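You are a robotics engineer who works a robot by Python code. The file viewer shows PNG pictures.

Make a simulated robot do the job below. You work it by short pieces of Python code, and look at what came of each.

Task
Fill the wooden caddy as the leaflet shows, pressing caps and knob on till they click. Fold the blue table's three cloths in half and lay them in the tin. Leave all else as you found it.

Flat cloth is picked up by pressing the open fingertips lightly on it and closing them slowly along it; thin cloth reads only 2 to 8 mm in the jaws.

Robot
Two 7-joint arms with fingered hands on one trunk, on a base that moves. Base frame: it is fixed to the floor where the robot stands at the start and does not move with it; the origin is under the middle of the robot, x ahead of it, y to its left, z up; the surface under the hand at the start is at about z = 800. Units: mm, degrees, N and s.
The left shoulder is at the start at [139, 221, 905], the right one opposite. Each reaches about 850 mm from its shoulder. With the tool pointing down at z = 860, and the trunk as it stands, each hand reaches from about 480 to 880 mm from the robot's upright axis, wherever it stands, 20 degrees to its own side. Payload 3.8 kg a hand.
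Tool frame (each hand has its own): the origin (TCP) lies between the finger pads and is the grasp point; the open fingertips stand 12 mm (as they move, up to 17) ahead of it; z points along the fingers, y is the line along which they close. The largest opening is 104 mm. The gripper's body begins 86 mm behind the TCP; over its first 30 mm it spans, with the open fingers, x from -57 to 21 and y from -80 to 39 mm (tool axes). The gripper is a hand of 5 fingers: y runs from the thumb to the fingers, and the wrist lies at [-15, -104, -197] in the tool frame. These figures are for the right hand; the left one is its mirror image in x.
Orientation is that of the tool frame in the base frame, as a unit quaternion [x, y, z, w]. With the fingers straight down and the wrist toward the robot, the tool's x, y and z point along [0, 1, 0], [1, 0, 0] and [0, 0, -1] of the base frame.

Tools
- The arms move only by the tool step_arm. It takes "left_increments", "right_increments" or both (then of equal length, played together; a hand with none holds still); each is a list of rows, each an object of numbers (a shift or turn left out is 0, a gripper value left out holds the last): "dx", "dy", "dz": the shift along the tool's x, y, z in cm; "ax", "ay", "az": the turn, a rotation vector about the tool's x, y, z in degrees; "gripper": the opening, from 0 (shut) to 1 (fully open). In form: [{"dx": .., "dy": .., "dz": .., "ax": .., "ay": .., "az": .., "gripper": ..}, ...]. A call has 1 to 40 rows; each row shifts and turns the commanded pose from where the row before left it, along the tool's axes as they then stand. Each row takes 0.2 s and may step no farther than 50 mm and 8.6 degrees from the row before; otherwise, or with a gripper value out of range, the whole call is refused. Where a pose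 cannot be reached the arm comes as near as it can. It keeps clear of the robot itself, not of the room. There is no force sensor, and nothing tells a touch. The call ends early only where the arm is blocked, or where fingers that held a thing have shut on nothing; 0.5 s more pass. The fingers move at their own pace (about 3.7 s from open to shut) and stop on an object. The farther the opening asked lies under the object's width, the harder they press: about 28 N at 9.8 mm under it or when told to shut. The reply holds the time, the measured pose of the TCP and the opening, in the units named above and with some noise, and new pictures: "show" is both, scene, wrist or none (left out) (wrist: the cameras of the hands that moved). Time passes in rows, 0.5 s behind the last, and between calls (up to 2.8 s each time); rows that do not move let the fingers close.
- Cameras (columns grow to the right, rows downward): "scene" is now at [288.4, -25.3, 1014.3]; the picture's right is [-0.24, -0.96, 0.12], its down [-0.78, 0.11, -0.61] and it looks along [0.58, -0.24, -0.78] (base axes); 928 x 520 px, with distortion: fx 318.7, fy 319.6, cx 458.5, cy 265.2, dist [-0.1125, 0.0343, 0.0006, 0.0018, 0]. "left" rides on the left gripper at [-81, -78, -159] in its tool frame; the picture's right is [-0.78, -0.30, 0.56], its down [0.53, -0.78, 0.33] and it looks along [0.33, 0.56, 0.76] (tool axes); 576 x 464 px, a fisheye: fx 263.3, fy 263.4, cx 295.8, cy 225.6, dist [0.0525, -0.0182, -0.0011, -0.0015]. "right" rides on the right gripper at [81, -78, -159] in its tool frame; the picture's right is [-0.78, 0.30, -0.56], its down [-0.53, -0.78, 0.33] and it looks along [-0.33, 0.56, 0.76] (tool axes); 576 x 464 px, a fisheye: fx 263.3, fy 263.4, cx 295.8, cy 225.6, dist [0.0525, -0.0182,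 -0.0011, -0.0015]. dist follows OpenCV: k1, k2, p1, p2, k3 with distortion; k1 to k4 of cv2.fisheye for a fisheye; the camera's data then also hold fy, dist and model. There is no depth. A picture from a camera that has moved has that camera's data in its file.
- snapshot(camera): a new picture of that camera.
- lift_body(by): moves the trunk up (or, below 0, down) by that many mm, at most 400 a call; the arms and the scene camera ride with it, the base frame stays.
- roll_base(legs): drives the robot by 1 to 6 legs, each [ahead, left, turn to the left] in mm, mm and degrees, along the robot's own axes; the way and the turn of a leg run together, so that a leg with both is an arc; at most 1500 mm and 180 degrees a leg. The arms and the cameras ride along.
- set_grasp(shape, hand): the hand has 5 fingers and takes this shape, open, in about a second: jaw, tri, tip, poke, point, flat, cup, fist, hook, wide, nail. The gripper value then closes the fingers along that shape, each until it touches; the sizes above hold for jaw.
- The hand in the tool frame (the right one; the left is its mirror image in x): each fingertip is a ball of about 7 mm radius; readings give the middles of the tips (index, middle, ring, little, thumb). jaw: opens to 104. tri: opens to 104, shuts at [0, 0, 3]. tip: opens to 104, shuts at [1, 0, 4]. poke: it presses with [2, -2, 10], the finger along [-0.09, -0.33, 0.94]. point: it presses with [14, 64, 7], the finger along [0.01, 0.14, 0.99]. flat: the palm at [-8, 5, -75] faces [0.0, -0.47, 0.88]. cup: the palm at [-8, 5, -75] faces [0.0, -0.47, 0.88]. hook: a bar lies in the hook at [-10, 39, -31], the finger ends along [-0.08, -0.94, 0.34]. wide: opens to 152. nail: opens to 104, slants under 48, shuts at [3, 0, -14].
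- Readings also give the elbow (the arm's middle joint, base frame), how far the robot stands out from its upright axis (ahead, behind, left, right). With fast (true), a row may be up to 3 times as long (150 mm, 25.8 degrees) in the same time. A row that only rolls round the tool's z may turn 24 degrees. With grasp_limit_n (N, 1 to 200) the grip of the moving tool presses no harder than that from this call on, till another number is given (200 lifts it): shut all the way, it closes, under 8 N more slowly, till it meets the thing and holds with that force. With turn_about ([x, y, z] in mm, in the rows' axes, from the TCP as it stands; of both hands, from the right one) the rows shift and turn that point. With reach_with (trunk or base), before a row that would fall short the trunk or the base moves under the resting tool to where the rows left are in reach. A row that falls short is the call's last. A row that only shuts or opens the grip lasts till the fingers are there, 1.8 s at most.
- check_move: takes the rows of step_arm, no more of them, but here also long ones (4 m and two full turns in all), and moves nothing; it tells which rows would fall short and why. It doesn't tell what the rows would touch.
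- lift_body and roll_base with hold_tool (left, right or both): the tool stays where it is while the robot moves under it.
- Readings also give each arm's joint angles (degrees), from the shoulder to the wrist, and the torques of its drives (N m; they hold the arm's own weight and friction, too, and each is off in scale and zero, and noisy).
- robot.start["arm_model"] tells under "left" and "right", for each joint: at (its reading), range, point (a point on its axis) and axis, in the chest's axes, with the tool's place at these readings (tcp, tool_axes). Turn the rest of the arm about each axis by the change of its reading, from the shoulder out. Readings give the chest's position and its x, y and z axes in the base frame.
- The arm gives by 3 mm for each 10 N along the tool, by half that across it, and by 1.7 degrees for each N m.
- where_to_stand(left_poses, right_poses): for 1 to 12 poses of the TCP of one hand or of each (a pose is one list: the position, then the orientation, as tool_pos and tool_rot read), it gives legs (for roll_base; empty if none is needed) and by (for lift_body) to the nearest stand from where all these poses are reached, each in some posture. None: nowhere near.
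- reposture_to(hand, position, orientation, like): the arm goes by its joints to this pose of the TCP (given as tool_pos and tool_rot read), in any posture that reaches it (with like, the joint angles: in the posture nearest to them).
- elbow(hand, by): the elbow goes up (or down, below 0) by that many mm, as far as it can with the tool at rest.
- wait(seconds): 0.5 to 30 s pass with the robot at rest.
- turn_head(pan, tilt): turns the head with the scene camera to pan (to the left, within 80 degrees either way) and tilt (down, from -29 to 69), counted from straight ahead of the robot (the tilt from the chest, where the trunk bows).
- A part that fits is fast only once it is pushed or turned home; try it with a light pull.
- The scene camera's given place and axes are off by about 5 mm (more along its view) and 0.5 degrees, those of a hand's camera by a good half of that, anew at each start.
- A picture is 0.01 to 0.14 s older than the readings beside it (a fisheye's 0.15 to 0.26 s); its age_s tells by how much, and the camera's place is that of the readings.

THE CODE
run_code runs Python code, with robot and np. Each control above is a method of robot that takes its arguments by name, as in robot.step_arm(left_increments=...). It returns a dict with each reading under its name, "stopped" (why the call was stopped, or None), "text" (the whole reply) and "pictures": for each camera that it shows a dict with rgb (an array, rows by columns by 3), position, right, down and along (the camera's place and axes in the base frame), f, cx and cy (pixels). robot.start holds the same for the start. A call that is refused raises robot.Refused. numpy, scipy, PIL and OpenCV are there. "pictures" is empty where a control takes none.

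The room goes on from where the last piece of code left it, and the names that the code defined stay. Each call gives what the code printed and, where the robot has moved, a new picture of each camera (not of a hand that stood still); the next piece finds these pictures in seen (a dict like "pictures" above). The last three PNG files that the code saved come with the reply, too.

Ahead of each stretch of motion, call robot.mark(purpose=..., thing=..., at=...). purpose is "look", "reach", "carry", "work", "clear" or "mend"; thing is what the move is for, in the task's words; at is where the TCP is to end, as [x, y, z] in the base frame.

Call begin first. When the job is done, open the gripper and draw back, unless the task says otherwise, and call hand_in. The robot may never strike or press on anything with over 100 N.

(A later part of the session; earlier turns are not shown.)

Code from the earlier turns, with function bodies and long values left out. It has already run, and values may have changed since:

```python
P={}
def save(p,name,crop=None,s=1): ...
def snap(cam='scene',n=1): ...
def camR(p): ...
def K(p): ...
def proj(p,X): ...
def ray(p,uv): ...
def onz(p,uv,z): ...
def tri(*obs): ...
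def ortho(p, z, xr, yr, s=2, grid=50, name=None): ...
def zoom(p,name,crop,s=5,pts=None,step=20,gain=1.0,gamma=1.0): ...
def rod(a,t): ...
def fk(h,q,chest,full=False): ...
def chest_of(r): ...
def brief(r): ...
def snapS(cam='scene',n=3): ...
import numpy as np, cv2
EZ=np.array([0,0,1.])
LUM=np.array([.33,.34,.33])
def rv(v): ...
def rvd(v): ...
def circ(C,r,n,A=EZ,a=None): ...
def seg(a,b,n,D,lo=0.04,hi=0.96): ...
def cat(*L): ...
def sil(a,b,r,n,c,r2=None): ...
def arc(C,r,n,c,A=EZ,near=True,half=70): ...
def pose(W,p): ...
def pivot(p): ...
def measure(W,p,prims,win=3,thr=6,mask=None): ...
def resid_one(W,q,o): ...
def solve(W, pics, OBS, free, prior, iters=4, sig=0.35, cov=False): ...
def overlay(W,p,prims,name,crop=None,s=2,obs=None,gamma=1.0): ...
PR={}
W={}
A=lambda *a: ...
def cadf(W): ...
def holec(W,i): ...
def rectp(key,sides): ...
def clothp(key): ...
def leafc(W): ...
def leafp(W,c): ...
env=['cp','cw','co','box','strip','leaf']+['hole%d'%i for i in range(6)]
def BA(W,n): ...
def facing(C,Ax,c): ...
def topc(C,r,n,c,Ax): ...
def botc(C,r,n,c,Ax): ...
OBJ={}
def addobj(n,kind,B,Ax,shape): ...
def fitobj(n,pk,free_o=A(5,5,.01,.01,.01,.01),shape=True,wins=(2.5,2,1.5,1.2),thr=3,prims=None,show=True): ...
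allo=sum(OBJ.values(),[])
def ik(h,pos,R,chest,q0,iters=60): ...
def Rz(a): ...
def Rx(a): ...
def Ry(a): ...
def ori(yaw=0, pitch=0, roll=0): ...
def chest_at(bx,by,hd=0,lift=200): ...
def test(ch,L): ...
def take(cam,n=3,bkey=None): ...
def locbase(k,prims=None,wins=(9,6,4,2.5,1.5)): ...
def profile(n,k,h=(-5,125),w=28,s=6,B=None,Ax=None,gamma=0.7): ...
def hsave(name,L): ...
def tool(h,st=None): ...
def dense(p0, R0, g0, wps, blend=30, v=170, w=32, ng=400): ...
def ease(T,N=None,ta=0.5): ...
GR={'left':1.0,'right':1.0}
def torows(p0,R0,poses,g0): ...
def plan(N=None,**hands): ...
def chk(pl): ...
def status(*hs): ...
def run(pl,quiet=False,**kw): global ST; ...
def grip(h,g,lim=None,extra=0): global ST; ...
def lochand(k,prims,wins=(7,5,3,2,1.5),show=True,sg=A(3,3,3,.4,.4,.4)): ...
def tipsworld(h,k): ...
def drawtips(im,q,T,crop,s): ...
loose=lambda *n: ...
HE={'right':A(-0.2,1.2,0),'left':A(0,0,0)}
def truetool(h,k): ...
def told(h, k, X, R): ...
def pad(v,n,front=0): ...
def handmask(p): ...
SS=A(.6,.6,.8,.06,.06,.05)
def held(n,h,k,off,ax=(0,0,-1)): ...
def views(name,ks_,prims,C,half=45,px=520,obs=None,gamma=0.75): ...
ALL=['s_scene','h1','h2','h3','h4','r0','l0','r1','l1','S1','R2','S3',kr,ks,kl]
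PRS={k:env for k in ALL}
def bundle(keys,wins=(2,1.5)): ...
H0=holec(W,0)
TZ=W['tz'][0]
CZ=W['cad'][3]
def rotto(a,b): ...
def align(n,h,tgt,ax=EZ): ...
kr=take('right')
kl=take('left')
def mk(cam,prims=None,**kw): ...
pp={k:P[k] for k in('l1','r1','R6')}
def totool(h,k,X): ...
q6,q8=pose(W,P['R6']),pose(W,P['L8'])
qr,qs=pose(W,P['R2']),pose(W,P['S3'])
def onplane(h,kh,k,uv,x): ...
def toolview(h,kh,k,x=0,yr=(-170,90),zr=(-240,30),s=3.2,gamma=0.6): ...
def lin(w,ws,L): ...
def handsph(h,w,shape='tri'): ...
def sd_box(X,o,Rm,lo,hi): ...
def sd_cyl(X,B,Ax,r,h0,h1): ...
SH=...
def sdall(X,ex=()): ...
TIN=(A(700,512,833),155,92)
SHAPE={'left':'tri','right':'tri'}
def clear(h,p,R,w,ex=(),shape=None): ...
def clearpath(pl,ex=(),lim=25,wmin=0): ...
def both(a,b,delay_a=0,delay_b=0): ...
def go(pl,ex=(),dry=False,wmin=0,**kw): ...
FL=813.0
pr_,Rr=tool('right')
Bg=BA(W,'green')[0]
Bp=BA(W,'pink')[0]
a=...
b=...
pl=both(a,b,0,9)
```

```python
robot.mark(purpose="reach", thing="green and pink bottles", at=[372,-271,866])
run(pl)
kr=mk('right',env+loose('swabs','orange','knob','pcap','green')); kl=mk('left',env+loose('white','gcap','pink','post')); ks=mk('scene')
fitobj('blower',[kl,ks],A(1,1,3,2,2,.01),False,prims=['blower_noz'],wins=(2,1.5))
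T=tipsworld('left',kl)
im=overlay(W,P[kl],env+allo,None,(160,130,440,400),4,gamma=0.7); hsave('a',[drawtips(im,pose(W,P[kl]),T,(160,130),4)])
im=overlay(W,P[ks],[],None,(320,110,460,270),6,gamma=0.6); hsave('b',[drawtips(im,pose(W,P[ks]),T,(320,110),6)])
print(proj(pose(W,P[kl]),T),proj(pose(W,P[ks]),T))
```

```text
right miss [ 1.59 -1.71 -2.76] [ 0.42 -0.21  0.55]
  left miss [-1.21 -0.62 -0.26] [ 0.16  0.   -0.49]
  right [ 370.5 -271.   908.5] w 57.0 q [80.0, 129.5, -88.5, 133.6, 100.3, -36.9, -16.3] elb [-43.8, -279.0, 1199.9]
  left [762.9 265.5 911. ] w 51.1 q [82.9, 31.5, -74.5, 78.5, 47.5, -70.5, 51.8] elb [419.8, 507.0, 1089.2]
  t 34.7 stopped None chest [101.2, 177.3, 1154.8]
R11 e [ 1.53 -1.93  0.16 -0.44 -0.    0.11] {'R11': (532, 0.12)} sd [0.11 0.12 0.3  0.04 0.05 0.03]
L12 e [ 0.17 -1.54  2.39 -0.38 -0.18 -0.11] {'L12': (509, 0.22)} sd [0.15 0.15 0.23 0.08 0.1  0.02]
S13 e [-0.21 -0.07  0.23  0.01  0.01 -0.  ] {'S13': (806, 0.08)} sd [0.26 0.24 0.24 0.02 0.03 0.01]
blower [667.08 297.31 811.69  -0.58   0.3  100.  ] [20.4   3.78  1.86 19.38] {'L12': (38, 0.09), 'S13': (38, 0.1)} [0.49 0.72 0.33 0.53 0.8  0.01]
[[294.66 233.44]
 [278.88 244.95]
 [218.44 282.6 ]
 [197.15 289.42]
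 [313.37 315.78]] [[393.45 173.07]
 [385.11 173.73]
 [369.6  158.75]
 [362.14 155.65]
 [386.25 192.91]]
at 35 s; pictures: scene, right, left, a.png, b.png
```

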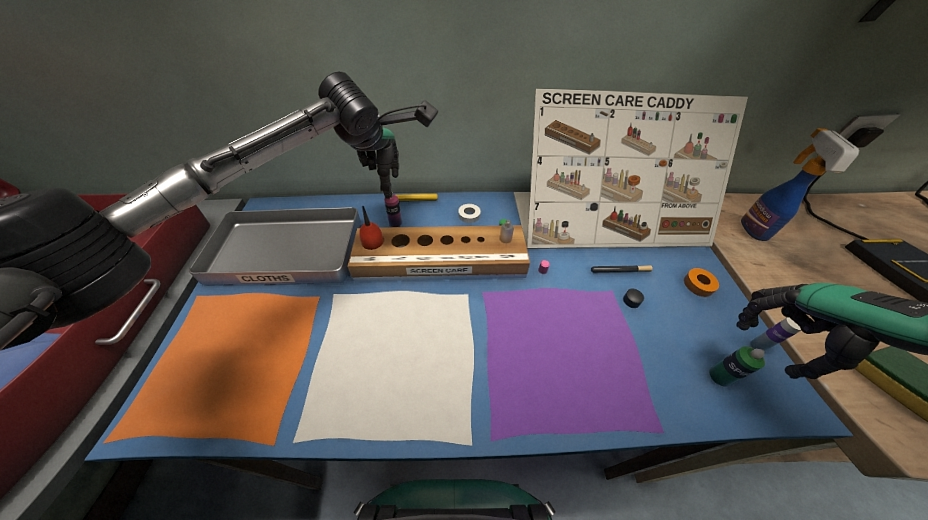

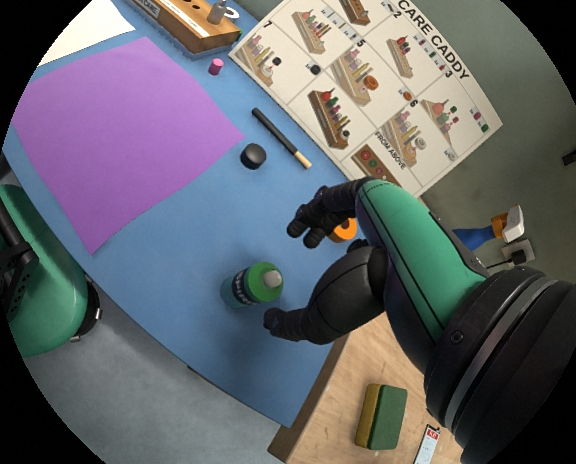

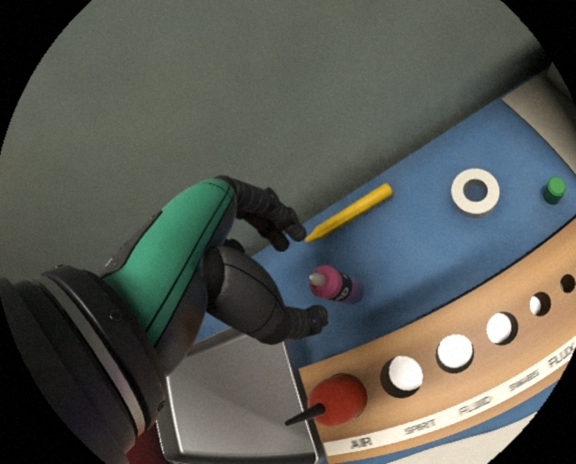

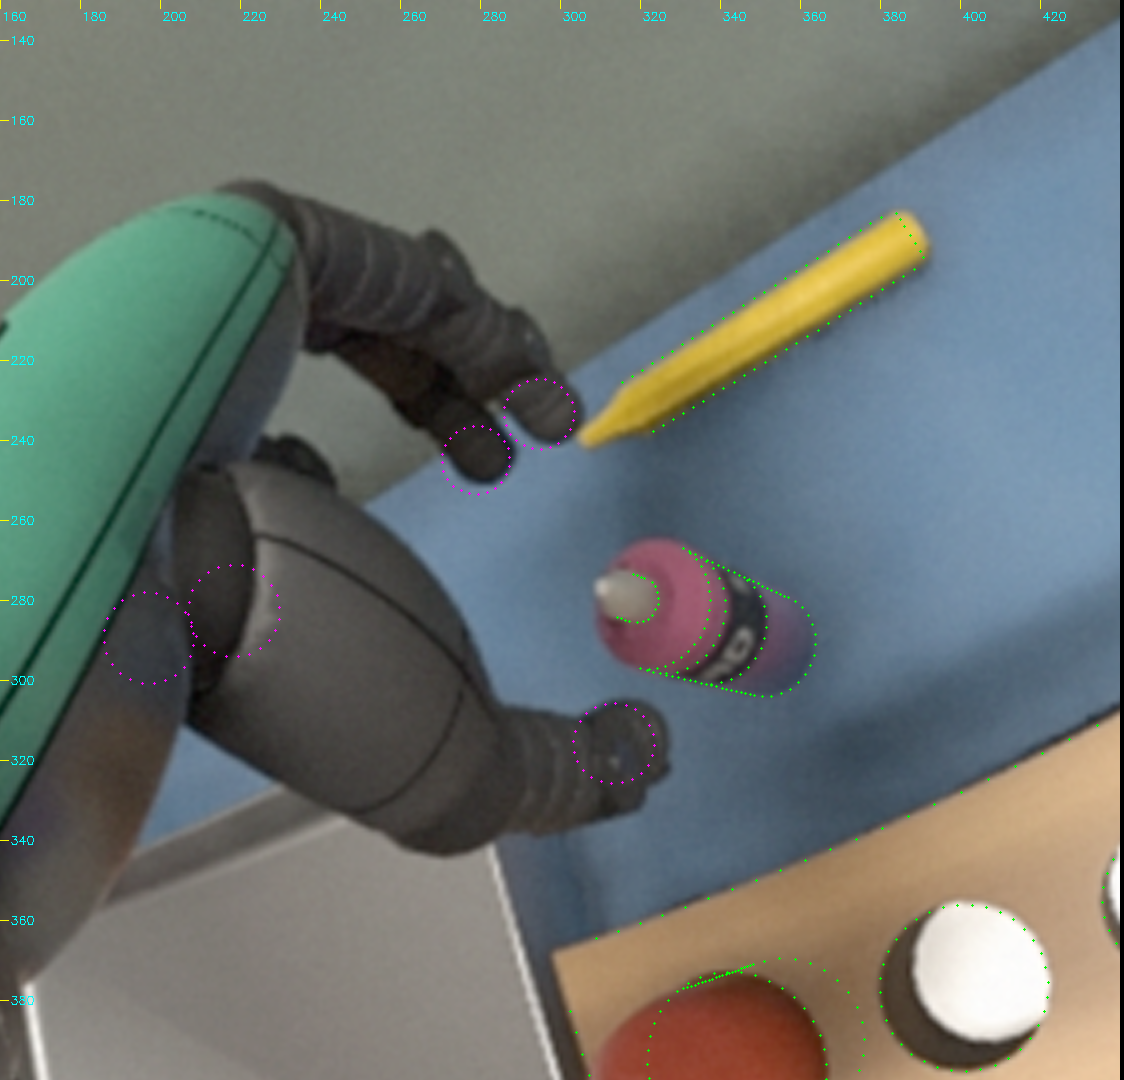

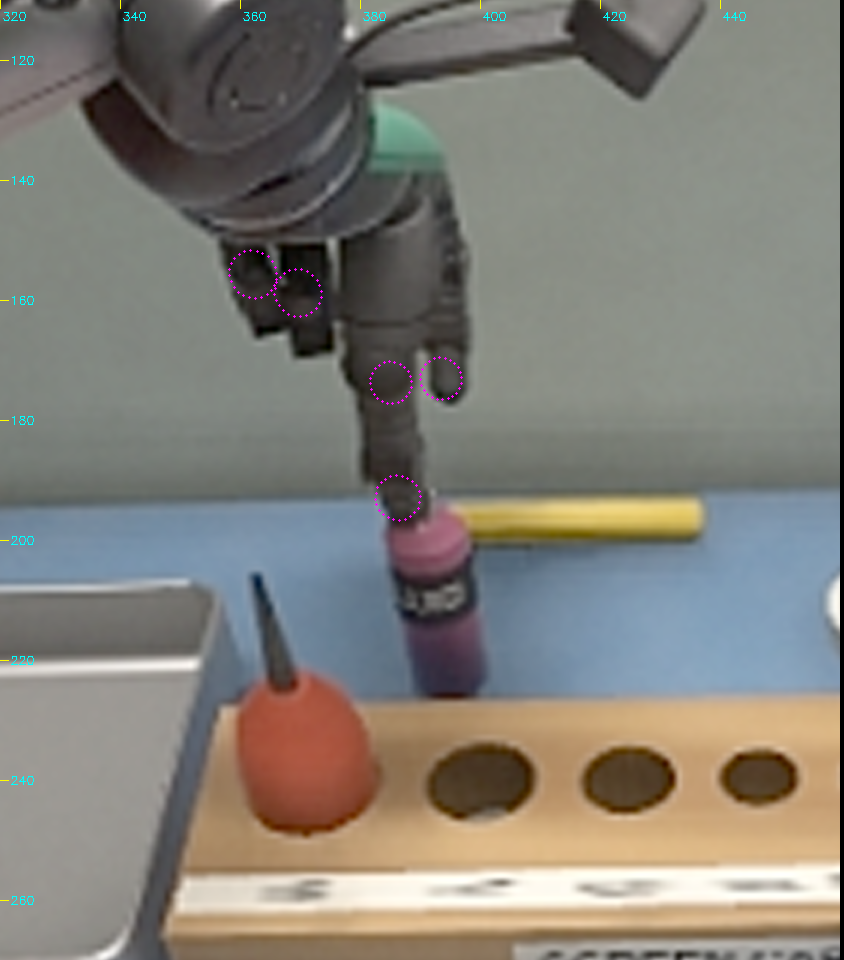

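```python
ql,qs=pose(W,P[kl]),pose(W,P[ks]); d=[]
for j,a,b in [(0,(298.0,232.8),(394.6,174.3)),(4,(316.3,315.5),(387.2,193.7))]:
    X,er=tri((ql,a),(qs,b)); d.append((X-T[j])@tool('left')[1]); print(d[-1],er)
HE['left']=np.mean(d,0)
PRS[kr]=env;PRS[kl]=env;PRS[ks]=env; ALL+=[kr,kl,ks]
# the object's axis lies 2 mm toward the thumb of the TCP in a three-finger grip
pr_,Rr=told('right',kr,Bg+A(0,0,63)+ori(10)@A(0,1.5,0),ori(10)); pl_,Rl=told('left',kl,Bp+A(0,0,60)+ori(0)@A(0,1.5,0),ori(0))
pl=plan(right=dict(wps=[(pr_+A(0,0,30),Rr),(pr_,Rr)],v=80,blend=10),left=dict(wps=[(pl_+A(0,0,30),Rl),(pl_,Rl)],v=80,blend=10))
if go(pl):
    ST=robot.step_arm(left_increments=[{'gripper':0},{'dz':0}],right_increments=[{'gripper':0},{'dz':0}],grasp_limit_n=14); GR['left']=GR['right']=0
    status(); print(ST['left_fingertips'],ST['right_fingertips'])
```

```text
[-1.59  1.1   3.64] [[0.3, -0.0], [-0.1, -0.1]]
[-1.51 -0.33  1.63] [[0.1, -0.0], [-0.0, -0.0]]
  right 6 rows; near: {'green': (9.2, 'ring', 5)}
  left 6 rows; near: {'pink': (12.0, 'thumb', 3), 'caddy': (23.0, 'thumb', 5)}
  hand-hand (523, 0)
  right miss [ 0.68  0.12 -0.33] [ 0.01  0.37 -0.23]
  left miss [ 0.65  0.9  -0.01] [-0.06 -0.18  0.38]
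  right [ 369.6 -268.3  862.7] w 57.0 q [76.1, 125.8, -94.5, 132.3, 92.6, -28.8, -11.9] elb [-27.0, -289.8, 1202.2]
  left [766.7 269.1 859.5] w 51.1 q [79.4, 30.5, -77.2, 75.3, 44.5, -65.2, 54.2] elb [417.1, 502.2, 1070.9]
  t 36.2 stopped None chest [101.3, 177.4, 1154.8]
  left [766.7 268.7 859.3] w 21.0 q [79.4, 30.5, -77.2, 75.3, 44.5, -65.2, 54.1] elb [417.1, 502.2, 1070.9]
  right [ 369.5 -268.3  862.9] w 26.2 q [76.2, 125.8, -94.5, 132.3, 92.6, -28.8, -12.0] elb [-27.0, -289.8, 1202.2]
  t 38.5 stopped None chest [101.2, 177.3, 1154.8]
[[-10.0, 16.3, 4.2], [9.6, 15.8, 3.5], [25.1, -7.0, -63.3], [36.5, -6.7, -68.1], [0.0, -20.9, 3.8]] [[8.4, 17.8, 3.8], [-9.2, 18.6, 3.9], [-24.5, -7.2, -62.2], [-35.7, -7.6, -67.5], [0.5, -23.2, 3.0]]
at 39 s; pictures: scene, right, left
```

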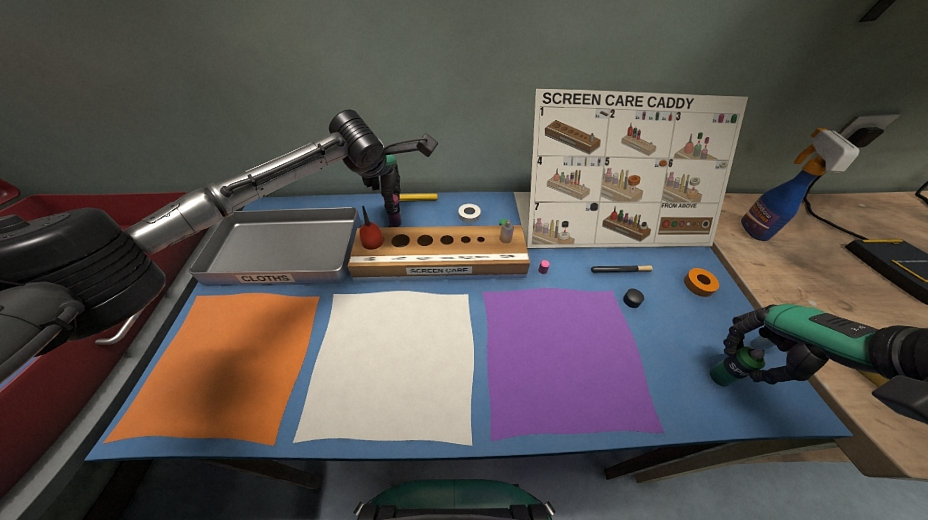

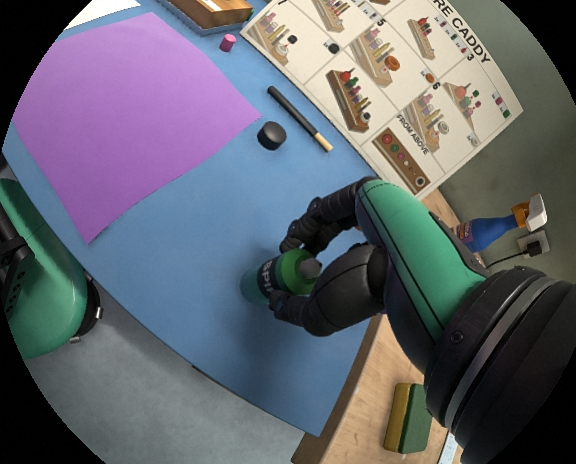

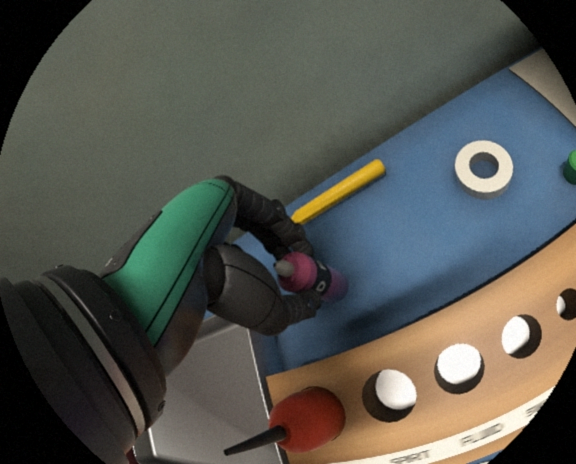

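```python
robot.mark(purpose="carry", thing="pink fluid bottle", at=[663,196,873])
H=[holec(W,i) for i in range(6)]
p0,_=tool('left'); p1,_=tool('right')
tl,Rl=told('left',kl,H[2]+A(2,0,60+10),ori(0))
pl=plan(left=dict(wps=[(p0+A(0,0,78),None),(tl+A(0,0,25),Rl),(tl,Rl)],blend=[25,15],v=[110,130,60]),
        right=dict(wps=[(p1+A(12,0,80),None),((590,-50,950),ori(32))],blend=50,v=[120,200]))
go(pl,ex=('pink','green'),wmin=22)
kl=mk('left',env+loose('white','gcap','post')); kr=mk('right',env+loose('pcap','post','white')); ks=mk('scene')
def fitheld(n,h,k,off,pk,ax=(0,0,-1),fo=A(3,3,2,4,4,.01),prims=None,wins=(4,3,2,1.5,1.2)):
    held(n,h,k,off,ax); print('guess',W['o_'+n]); 
    ms={x:P[x].get('mask') for x in pk}
    ob=fitobj(n,pk,fo,False,wins=wins,prims=prims)
    B,Ax=BA(W,n); p,R=truetool(h,k); print('in tool',(B-p)@R,Ax@R*100); return ob
ob=fitheld('pink','left',kl,(0,-2,60),[kl,kr,ks]); print(W['o_pink'][:3]-H[2])
views('a',[kl,kr,ks],OBJ['pink']+['hole2'],H[2]+A(0,0,50),55,520,ob)
```

```text
left 13 rows; near: {}
  right 13 rows; near: {}
  hand-hand (146, 12)
  left miss [-0.08 -0.07 -0.6 ] [0.18 0.06 0.05]
  right miss [-0.2 -0.2  0.9] [-0.06 -0.1  -0.31]
  left [664.1 199.2 914.8] w 19.2 q [82.6, 31.9, -77.7, 99.8, 43.1, -83.5, 69.6] elb [418.9, 507.9, 1085.1]
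  right [589.8 -50.2 950.9] w 24.8 q [81.5, 67.4, -71.3, 114.1, 78.5, -59.2, 11.6] elb [244.8, -312.9, 1117.9]
  t 41.6 stopped None chest [101.9, 177.3, 1153.7]
L14 e [-0.5  -0.08  0.64 -0.37  0.11 -0.1 ] {'L14': (590, 0.15)} sd [0.09 0.1  0.12 0.05 0.06 0.02]
R15 e [ 1.75 -0.97 -0.47 -0.32 -0.08  0.04] {'R15': (727, 0.1)} sd [0.14 0.11 0.16 0.03 0.05 0.02]
S16 e [-0.15  0.    0.15  0.01 -0.   -0.  ] {'S16': (782, 0.08)} sd [0.27 0.24 0.24 0.02 0.03 0.01]
guess [661.6  197.79 852.8    0.62  -0.35 100.  ]
pink [659.83 198.25 854.73   2.69  -2.95 100.  ] [14.12 69.78 37.77 61.62  4.83 75.72] {'L14': (108, 0.29), 'R15': (112, 0.23), 'S16': (104, 0.3)} [0.13 0.12 0.16 0.21 0.2  0.01]
in tool [ 0.47 -3.78 58.08] [ -2.6    2.06 -99.94]
[-2.9   2.07  9.58]
at 42 s; pictures: scene, right, left, a.png
```

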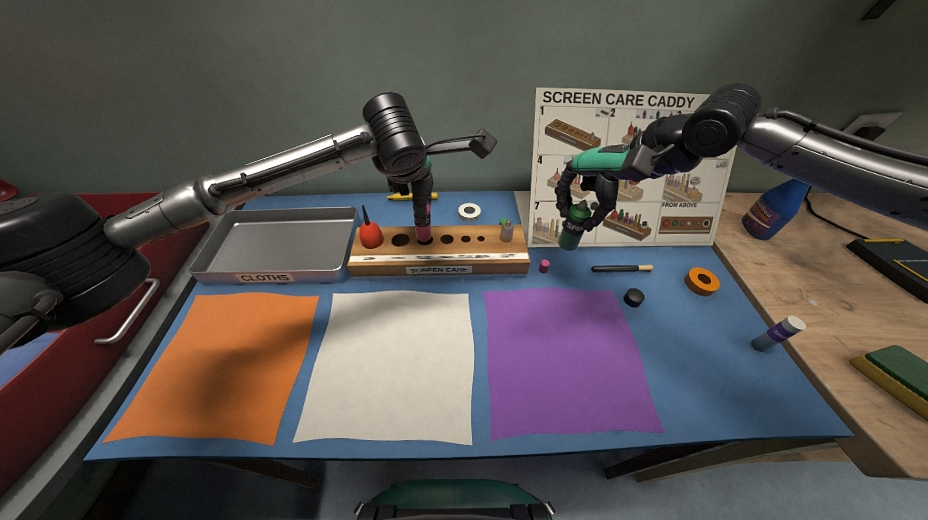

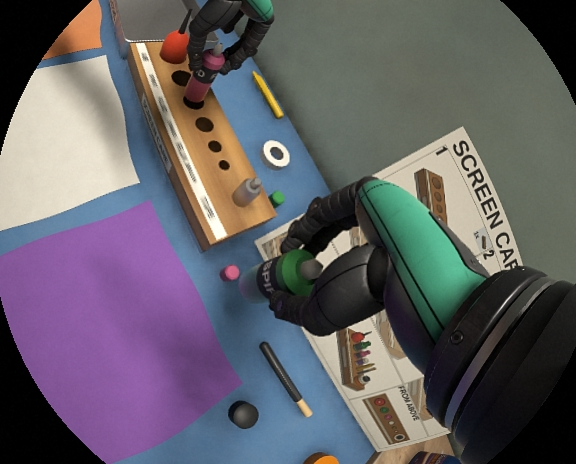

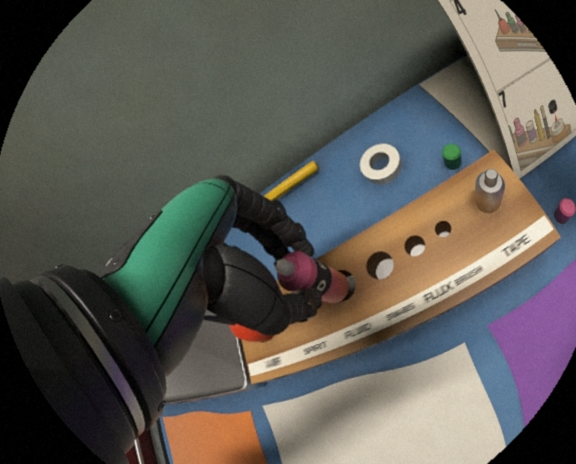

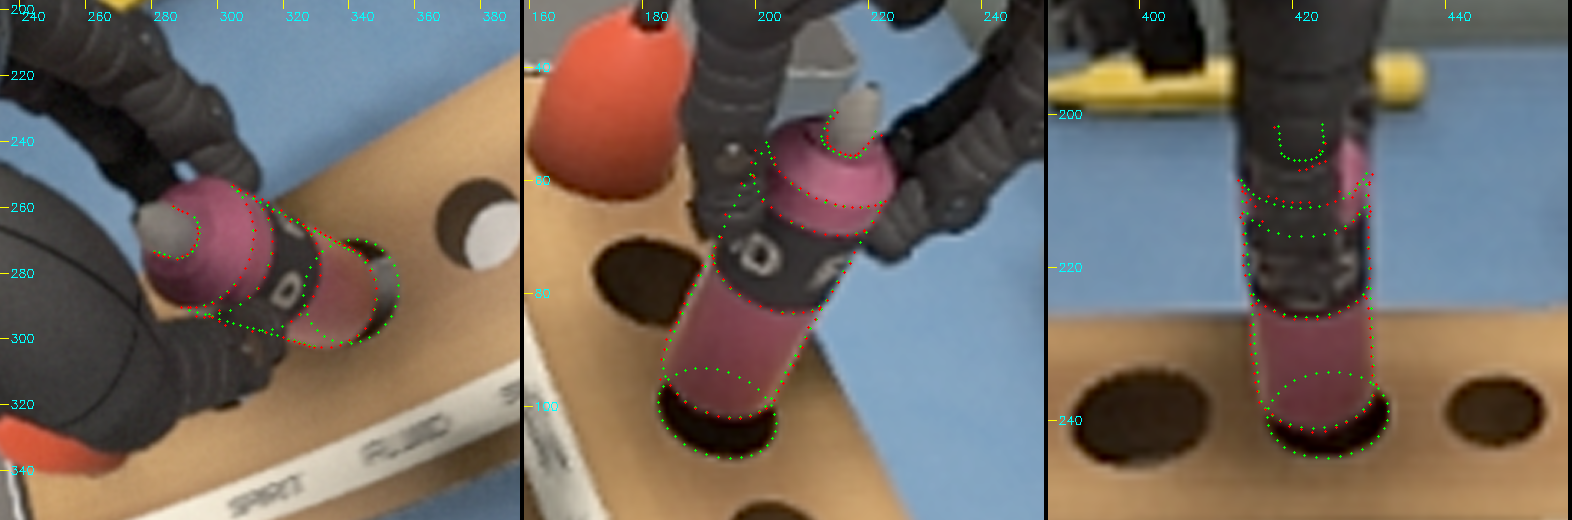

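```python
FL=812.5
p,R=align('pink','left',H[2]+A(0,0,4))
run(plan(left=dict(wps=[(p,R),(p+A(0,0,FL+0.7-CZ-4),R)],blend=2,v=[16,40])))
print(ST['left_joint torques'],ST['left_fingertips'])
kl=mk('left',env+loose('white','gcap','post')); kr=mk('right',env+loose('pcap','post','white'))
W['o_pink']=np.r_[H[2][:2],FL,0,0,100.]
top=lambda n:[n+'_'+s for s in('sh','l0','l1','nk')]
ob=fitobj('pink',[kl,kr],A(1,1,4,3,3,.01),False,prims=top('pink'))
views('a',[kl,kr],OBJ['pink']+['hole2'],H[2]+A(0,0,25),55,520,ob)
```

```text
left miss [ 0.31 -0.    0.39] [ 0.23  0.24 -0.  ]
  left [665.7 198.9 873.7] w 18.5 q [78.8, 32.8, -80.3, 99.4, 38.2, -77.8, 72.6] elb [412.0, 513.1, 1068.1]
  t 43.9 stopped None chest [101.4, 177.3, 1154.3]
[12.26, 0.09, 6.67, 1.37, -0.62, 0.28, 0.01] [[-8.8, 15.2, 4.4], [9.0, 15.2, 3.8], [25.0, -4.3, -65.8], [37.5, -5.3, -70.7], [-0.5, -20.8, 2.9]]
L17 e [-0.34 -0.52  0.47 -0.42  0.16 -0.08] {'L17': (546, 0.17)} sd [0.05 0.08 0.11 0.05 0.05 0.02]
R18 e [ 2.19 -0.98 -0.3  -0.29 -0.21 -0.  ] {'R18': (723, 0.11)} sd [0.14 0.11 0.16 0.03 0.05 0.02]
pink [663.36 195.38 814.12  -0.78   1.14 100.  ] [14.12 69.78 37.77 61.62  4.83 75.72] {'L17': (58, 0.19), 'R18': (60, 0.18)} [0.34 0.31 0.3  0.49 0.46 0.01]
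at 44 s; pictures: scene, left, a.png
```

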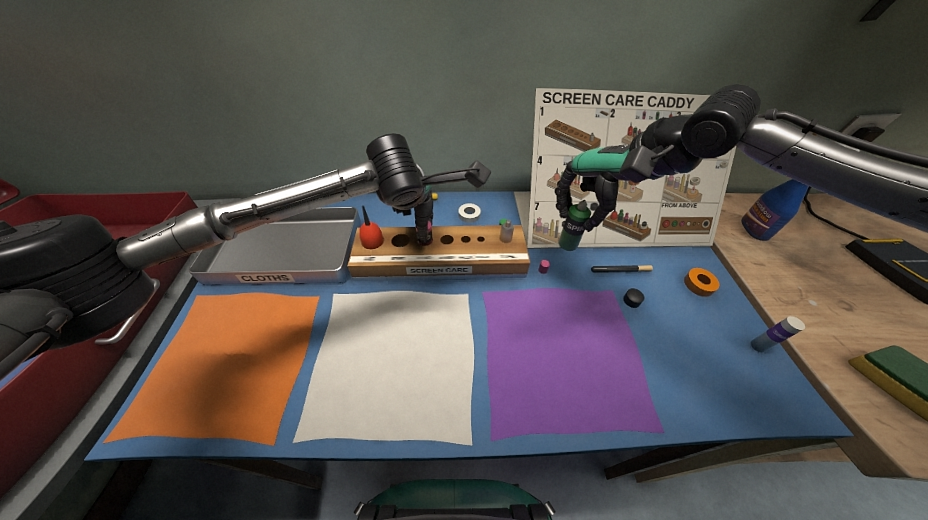

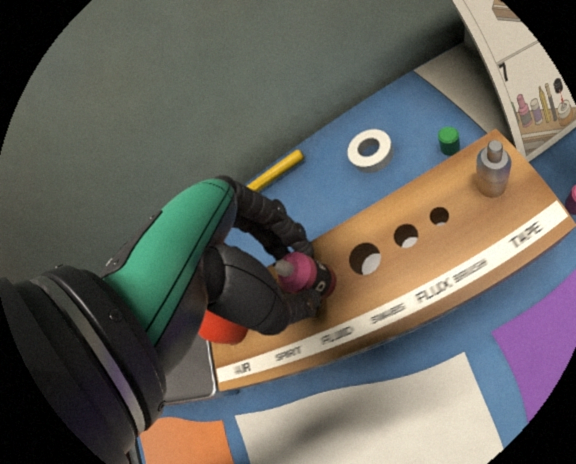

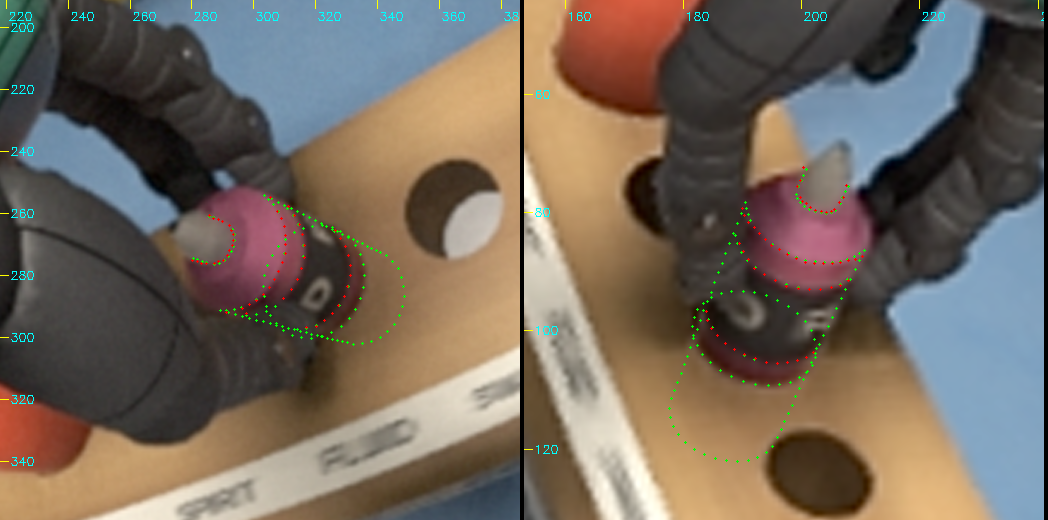

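```python
robot.mark(purpose="clear", thing="pink fluid bottle", at=[700,480,990])
grip('left',0.42)
W['o_pink']=np.r_[H[2][:2],813,0,0,100.]
robot.mark(purpose="carry", thing="green spirit bottle", at=[665,243,876])
p0,_=tool('left'); p1,_=tool('right')
tr,Rr=told('right','R9',H[1]+A(0,0,63+10)+ori(20)@A(0,3,0),ori(20))
a=plan(left=dict(wps=[(p0+A(0,0,105),None),((695,485,990),ori(-15))],blend=30,v=[130,220]))
b=plan(right=dict(wps=[((610,200,985),ori(22)),(tr+A(0,0,55),Rr),(tr,Rr)],blend=[50,20],v=[180,120,60]))
pl=both(a,b,0,5)
# the carried bottle's foot against what stands in the caddy
for p,R,g in pl['right'][1]:
    f=p+R@A(0,-3,63); D=sdall(np.array([f+A(0,0,z) for z in(0,15,30)]),('green',)); print(f.round(0),{k:round(v.min()-17) for k,v in D.items() if v.min()<40 and k!='caddy'},end=';')
go(pl,ex=('green',),wmin=25)
kl=mk('left',env+loose('white','flux')); kr=mk('right',env+loose('post','white','gcap')); ks=mk('scene')
ob=fitheld('green','right',kr,(0,-3,62),[kl,kr,ks]); print(W['o_green'][:3]-H[1])
views('a',[kr,kl,ks],OBJ['green']+['hole1'],H[1]+A(0,0,50),55,520,ob)
```

```text
left width 41.6 [[-8.9, 29.2, 3.6], [8.8, 29.0, 4.2], [24.9, -7.2, -54.3], [36.8, -8.7, -63.0], [-0.5, -29.6, 4.2]] None
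[588. -46. 889.] {};[588. -46. 889.] {};[588. -46. 889.] {};[588. -46. 889.] {};[588. -46. 889.] {};[588. -46. 889.] {};[590. -25. 891.] {};[592.   7. 896.] {};[595.  42. 901.] {};[598.  76. 905.] {};[600. 111. 910.] {};[603. 146. 915.] {};[609. 180. 918.] {};[620. 205. 919.] {};[635. 222. 916.] {'pink': 18};[653. 237. 911.] {'pink': 20};[659. 242. 899.] {'pink': 18};[660. 243. 888.] {'blower': 20, 'pink': 16};[660. 243. 876.] {'blower': 18, 'pink': 15};[660. 243. 865.] {'blower': 18, 'pink': 15};[660. 243. 858.] {'blower': 18, 'pink': 15};[660. 243. 856.] {'blower': 18, 'pink': 15};  left 22 rows; near: {'caddy': (22.7, 'thumb', 0), 'pink': (5.6, 'thumb', 0)}
  right 22 rows; near: {}
  hand-hand (103, 0)
  left miss [-0.7  0.3 -1.1] [-0.27 -0.21  0.21]
  right miss [-0.88  0.52  0.8 ] [0.28 0.1  0.41]
  left [694.3 485.3 988.9] w 41.6 q [81.6, 69.7, -64.3, 95.5, 76.9, -64.4, 14.1] elb [296.9, 652.0, 1127.1]
  right [662.1 244.1 919.8] w 25.5 q [86.1, 11.7, -80.8, 82.8, 50.7, -69.5, 49.5] elb [410.0, -95.1, 1094.9]
  t 50.5 stopped None chest [101.8, 177.6, 1155.0]
L19 e [ 0.25 -2.79  1.68 -0.14 -0.31 -0.06] {'L19': (328, 0.19)} sd [0.37 0.3  0.38 0.09 0.11 0.03]
R20 e [ 1.44  1.15  0.18 -0.1  -0.04  0.04] {'R20': (534, 0.14)} sd [0.15 0.15 0.18 0.07 0.09 0.02]
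S21 e [-0.19 -0.    0.21  0.01  0.   -0.  ] {'S21': (763, 0.09)} sd [0.27 0.25 0.24 0.02 0.03 0.02]
guess [663.44 244.36 857.05   0.48  -0.44 100.  ]
green [664.05 245.24 857.82   0.58  -2.6  100.  ] [17.01 74.75 37.54 66.55  6.21 82.48] {'L19': (115, 0.23), 'R20': (104, 0.25), 'S21': (111, 0.21)} [0.11 0.1  0.14 0.17 0.16 0.01]
in tool [ 0.62 -2.13 61.23] [ -2.06  -0.65 -99.98]
[-0.61  2.03 12.67]
at 50 s; pictures: scene, right, left, a.png
```

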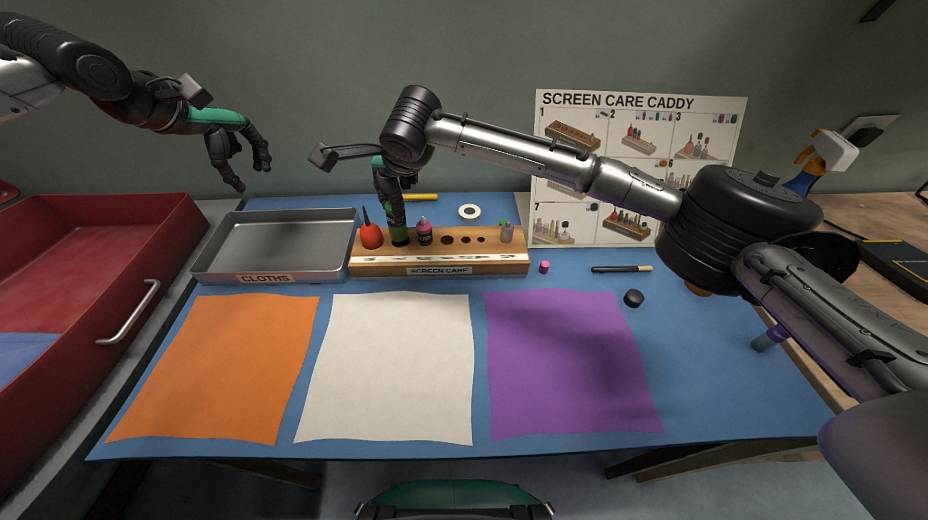

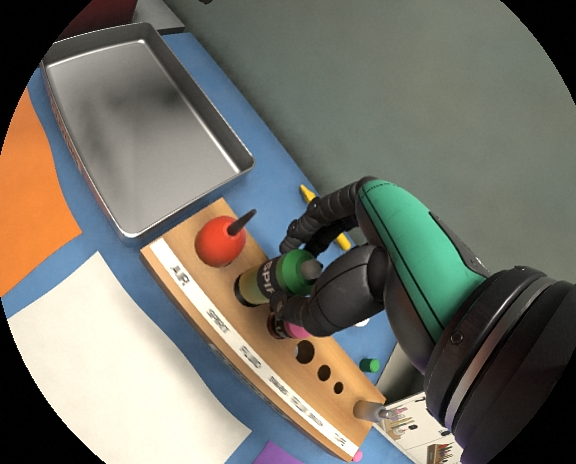

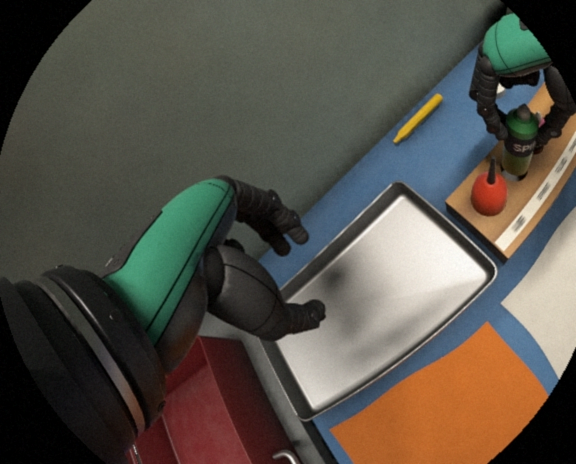

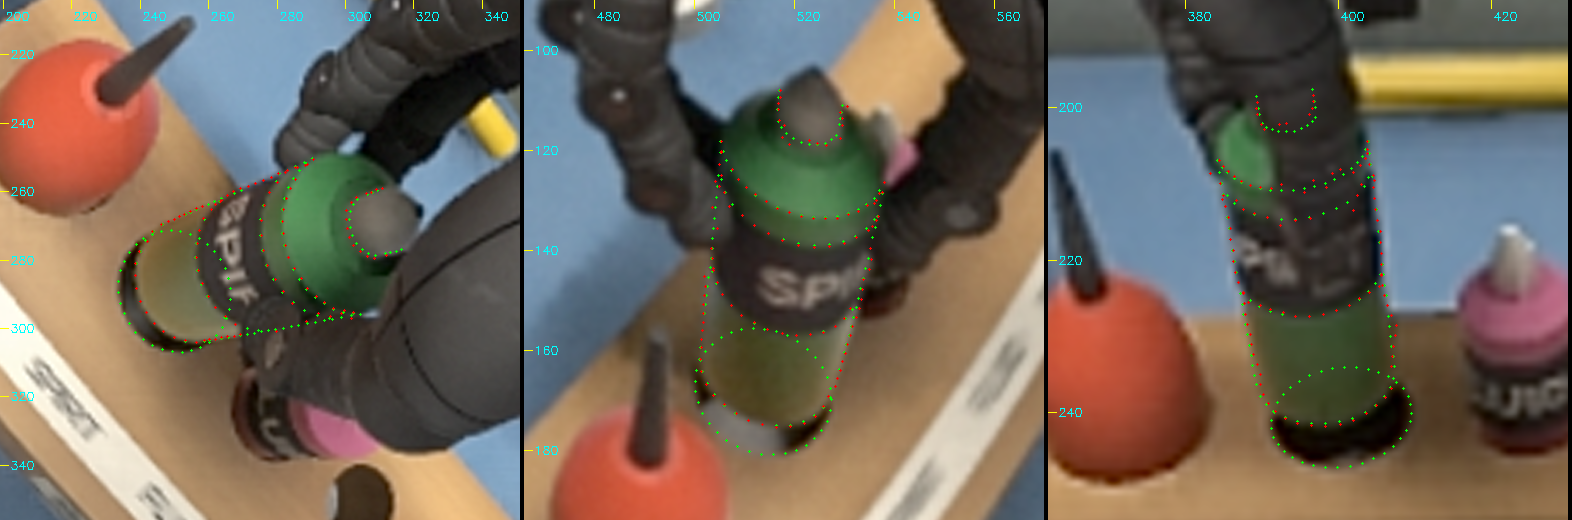

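```python
FL=813.0
p,R=align('green','right',H[1]+A(0,0,4))
go(plan(right=dict(wps=[(p,R),(p+A(0,0,FL+0.7-CZ-4),R)],blend=2,v=[16,40])),ex=('green',),wmin=25)
print(ST['right_joint torques'],ST['right_fingertips'])
kl=mk('left',env+loose('white','flux')); kr=mk('right',env+loose('post','gcap'))
W['o_green']=np.r_[H[1][:2],FL,0,0,100.]
ob=fitobj('green',[kl,kr],A(1,1,4,3,3,.01),False,prims=top('green'))
views('a',[kr,kl],OBJ['green']+['hole1'],H[1]+A(0,0,25),55,520,ob)
```

```text
right 10 rows; near: {'blower': (13.2, 'index', 9), 'pink': (13.8, 'little', 9), 'caddy': (19.7, 'index', 9)}
  hand-hand (130, 1)
  right miss [-0.15  0.12  0.03] [-0.04  0.14  0.  ]
  right [662.2 243.8 875.7] w 25.5 q [83.7, 10.8, -84.5, 80.8, 47.6, -66.2, 50.9] elb [407.9, -90.0, 1078.9]
  t 52.7 stopped None chest [102.1, 177.7, 1154.0]
[13.99, -1.04, 5.7, 0.96, -0.38, 0.45, 0.03] [[8.6, 17.4, 2.7], [-8.5, 18.0, 4.3], [-25.2, -4.8, -65.7], [-36.6, -5.4, -69.4], [0.2, -24.6, 3.4]]
L22 e [ 0.22 -2.15  1.9  -0.31 -0.29 -0.06] {'L22': (319, 0.17)} sd [0.32 0.31 0.35 0.09 0.1  0.03]
R23 e [ 1.3   0.93  1.75 -0.07 -0.    0.04] {'R23': (473, 0.15)} sd [0.09 0.1  0.16 0.06 0.09 0.02]
green [664.38 243.21 815.21   0.65   0.09 100.  ] [17.01 74.75 37.54 66.55  6.21 82.48] {'L22': (60, 0.2), 'R23': (54, 0.17)} [0.3  0.3  0.31 0.4  0.39 0.01]
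at 53 s; pictures: scene, right, a.png
```

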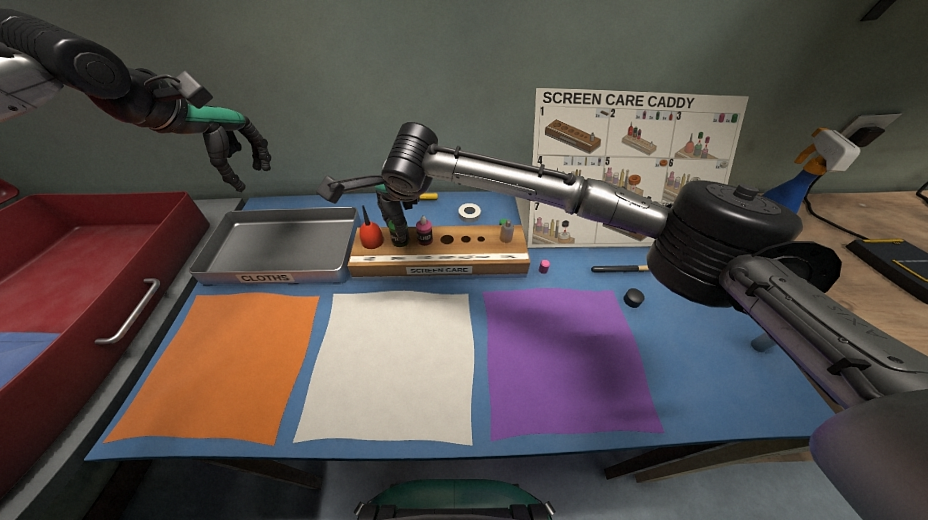

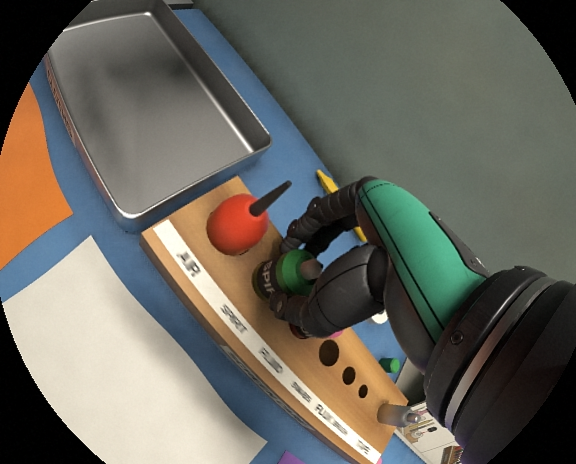

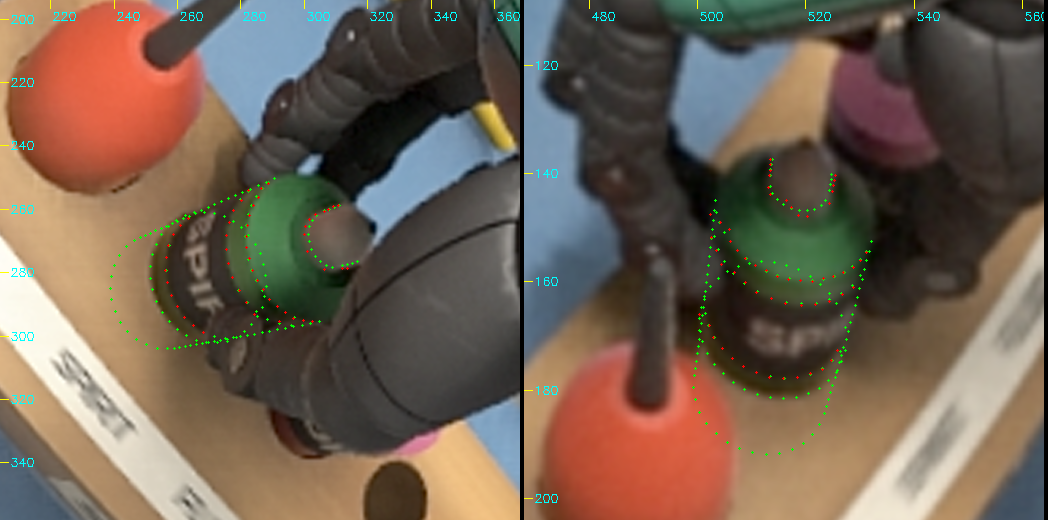

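```python
robot.mark(purpose="clear", thing="green spirit bottle", at=[662,244,975])
grip('right',0.47)
W['o_green']=np.r_[H[1][:2],FL,0,0,100.]
ch=chest_of(ST)
def scan(h,n,hh,w,yaws,pitches=(0,),rolls=(0,),ex=(),off=(0,-2,3.7),top=8,C=None):
    res=[]
    if C is None: B,Ax=BA(W,n); C=B+Ax*hh
    for y in yaws:
        for pt in pitches:
            for ro in rolls:
                R=ori(y,pt,ro); p=C-R@A(*off); c=clear(h,p,R,w,(n,'table')+tuple(ex)); s=sorted(c.items(),key=lambda t:t[1][0])[:3]
                q,err,mg,_=ik(h,p,R,ch,ST[h+'_joint angles'],30); res.append((s[0][1][0],y,pt,ro,round(err),round(mg),s))
    for r in sorted(res,key=lambda r:-r[0])[:top]: print(r)
scan('left','gcap',13,30,range(-70,21,10),(0,10,20),(0,-10),top=14)
print();scan('right','pcap',13,28,range(0,51,10),top=6)
```

```text
right width 48.6 [[9.0, 30.9, 4.1], [-7.8, 32.3, 3.2], [-24.8, -6.9, -55.9], [-36.6, -8.3, -62.0], [0.1, -32.9, 2.6]] None
(14.0, -70, 10, -10, 14, 1, [('caddy', (14.0, 'thumb')), ('leaflet', (21.9, 'index')), ('white', (37.9, 'thumb'))])
(13.0, -70, 0, -10, 35, 18, [('leaflet', (13.0, 'palm')), ('caddy', (18.4, 'thumb')), ('white', (39.7, 'thumb'))])
(12.6, -60, 0, -10, 17, 13, [('caddy', (12.6, 'thumb')), ('leaflet', (17.4, 'palm')), ('white', (40.0, 'little'))])
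(8.6, -70, 20, -10, 0, 16, [('caddy', (8.6, 'thumb')), ('leaflet', (25.6, 'index')), ('pink', (29.5, 'wrist'))])
(8.2, -70, 10, 0, 0, 20, [('caddy', (8.2, 'thumb')), ('leaflet', (12.8, 'index')), ('post', (34.1, 'thumb'))])
(7.1, -50, 0, -10, 0, 11, [('caddy', (7.1, 'thumb')), ('leaflet', (21.9, 'palm')), ('post', (34.7, 'thumb'))])
(7.0, -60, 10, -10, 0, 19, [('caddy', (7.0, 'thumb')), ('leaflet', (25.0, 'index')), ('white', (36.8, 'little'))])
(4.1, -60, 0, 0, 0, 14, [('leaflet', (4.1, 'palm')), ('caddy', (7.2, 'thumb')), ('post', (30.5, 'thumb'))])
(2.7, -70, 20, 0, 0, 26, [('caddy', (2.7, 'thumb')), ('leaflet', (18.1, 'index')), ('pink', (21.4, 'wrist'))])
(2.7, -50, 0, 0, 0, 18, [('caddy', (2.7, 'thumb')), ('leaflet', (7.5, 'palm')), ('post', (25.4, 'thumb'))])
(2.4, -40, 0, -10, 0, 19, [('caddy', (2.4, 'thumb')), ('leaflet', (26.4, 'palm')), ('post', (28.1, 'thumb'))])
(2.0, -70, 0, 0, 5, 7, [('leaflet', (2.0, 'palm')), ('caddy', (12.5, 'thumb')), ('post', (35.8, 'thumb'))])
(1.7, -60, 10, 0, 0, 25, [('caddy', (1.7, 'thumb')), ('leaflet', (14.4, 'index')), ('post', (27.0, 'thumb'))])
(0.6, -50, 10, -10, 0, 26, [('caddy', (0.6, 'thumb')), ('leaflet', (28.1, 'index')), ('post', (31.1, 'thumb'))])

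(17.8, 0, 0, 0, 0, 34, [('caddy', (17.8, 'index')), ('leaflet', (25.9, 'middle')), ('post', (42.6, 'index'))])
(12.0, 10, 0, 0, 0, 35, [('caddy', (12.0, 'index')), ('leaflet', (25.2, 'middle')), ('post', (37.0, 'index'))])
(6.9, 20, 0, 0, 0, 37, [('caddy', (6.9, 'index')), ('leaflet', (25.3, 'middle')), ('post', (32.4, 'index'))])
(2.4, 30, 0, 0, 0, 40, [('caddy', (2.4, 'index')), ('leaflet', (26.0, 'middle')), ('post', (29.2, 'index'))])
(-1.0, 40, 0, 0, 0, 43, [('caddy', (-1.0, 'index')), ('leaflet', (27.4, 'middle')), ('post', (27.8, 'index'))])
(-3.5, 50, 0, 0, 0, 47, [('caddy', (-3.5, 'index')), ('post', (28.3, 'middle')), ('leaflet', (29.6, 'middle'))])
at 54 s; pictures: scene, right
```

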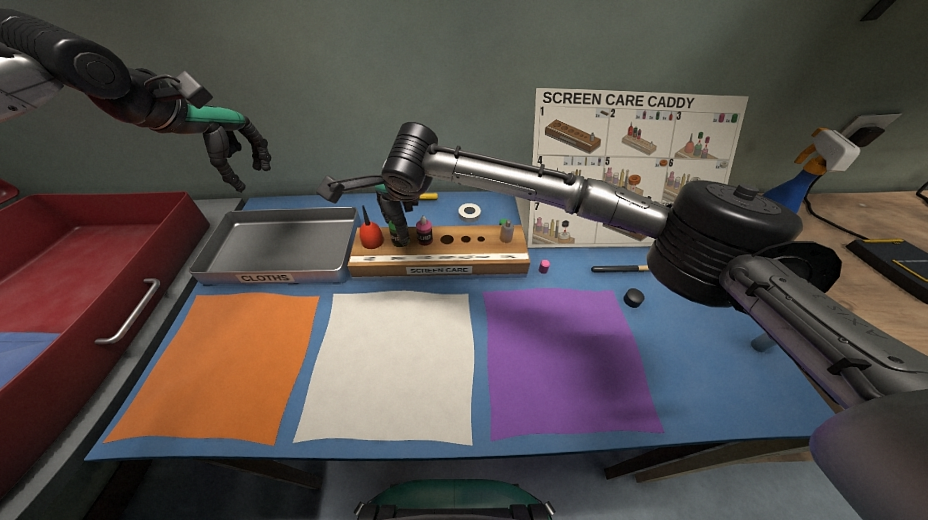

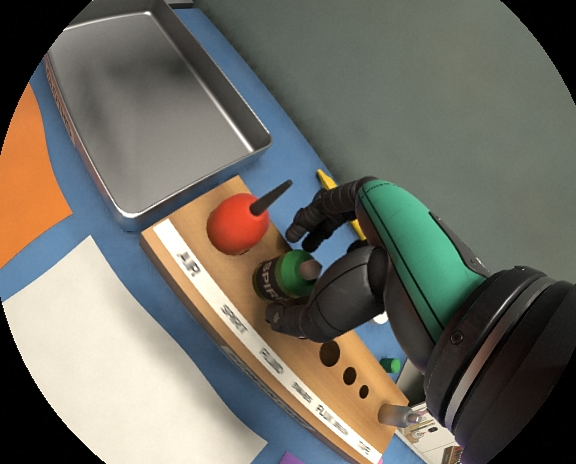

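```python
robot.mark(purpose="reach", thing="pink cap", at=[610,-31,816])
Bc=BA(W,'pcap')[0]; p0,_=tool('right')
OFF=A(0,-2,3.7)
tr,Rr=told('right','R15',Bc+A(0,0,13)-ori(0)@OFF,ori(0))
pl=plan(right=dict(wps=[(p0+A(0,0,85),None),(tr+A(-8,15,140),Rr,0.3),(tr+A(0,0,65),Rr),(tr+A(0,0,28),Rr)],blend=[25,50,15],v=[120,200,130,80]))
go(pl)
kr=mk('right',env+loose('post','pcap','knob')); print(truetool('right',kr)[0],ST['right_fingertips'])
kl=mk('left',env+loose('white','flux','post')); ks=mk('scene')
for n in('green','pink'): fitobj(n,[kl,kr,ks],A(1,1,4,2,2,.01),False,prims=top(n))
T=tipsworld('right',kr)+truetool('right',kr)[1]@HE['right']
im=overlay(W,P[kr],OBJ['pcap'],None,(200,180,360,340),5,gamma=0.7); hsave('a',[drawtips(im,pose(W,P[kr]),T,(200,180),5)])
```

```text
right 18 rows; near: {'caddy': (18.6, 'index', 17), 'blower': (14.5, 'index', 0), 'green': (6.4, 'middle', 0), 'pink': (17.9, 'little', 0), 'pcap': (15.9, 'middle', 17)}
  hand-hand (120, 3)
  right miss [-0.91  0.31 -0.35] [-0.15 -0.08 -0.13]
  right [607.1 -28.7 845. ] w 30.1 q [74.5, 57.0, -81.5, 113.4, 41.8, -64.0, 61.8] elb [280.9, -284.9, 1080.8]
  t 58.2 stopped None chest [101.4, 177.6, 1155.0]
R24 e [ 2.14  1.2   1.06 -0.09 -0.05  0.08] {'R24': (496, 0.14)} sd [0.05 0.05 0.08 0.03 0.04 0.02]
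[612.02 -28.68 845.14] [[9.0, 23.3, 3.5], [-8.4, 23.2, 4.4], [-24.8, -6.9, -55.9], [-36.6, -8.3, -62.0], [0.5, -23.9, 2.4]]
L25 e [ 0.25 -2.61  1.92 -0.21 -0.3  -0.11] {'L25': (412, 0.14)} sd [0.3  0.25 0.35 0.07 0.09 0.03]
S26 e [-0.21  0.02  0.19  0.01  0.    0.  ] {'S26': (778, 0.09)} sd [0.27 0.24 0.24 0.02 0.03 0.01]
green [664.42 243.04 813.51  -0.22   0.14 100.  ] [17.01 74.75 37.54 66.55  6.21 82.48] {'L25': (60, 0.17), 'R24': (3, 0.24), 'S26': (62, 0.16)} [0.46 0.42 0.18 0.59 0.55 0.01]
pink [663.22 195.77 812.97   0.57   0.67 100.  ] [14.12 69.78 37.77 61.62  4.83 75.72] {'L25': (56, 0.17), 'R24': (56, 0.12), 'S26': (64, 0.15)} [0.35 0.37 0.09 0.47 0.5  0.01]
at 58 s; pictures: scene, right, a.png
```

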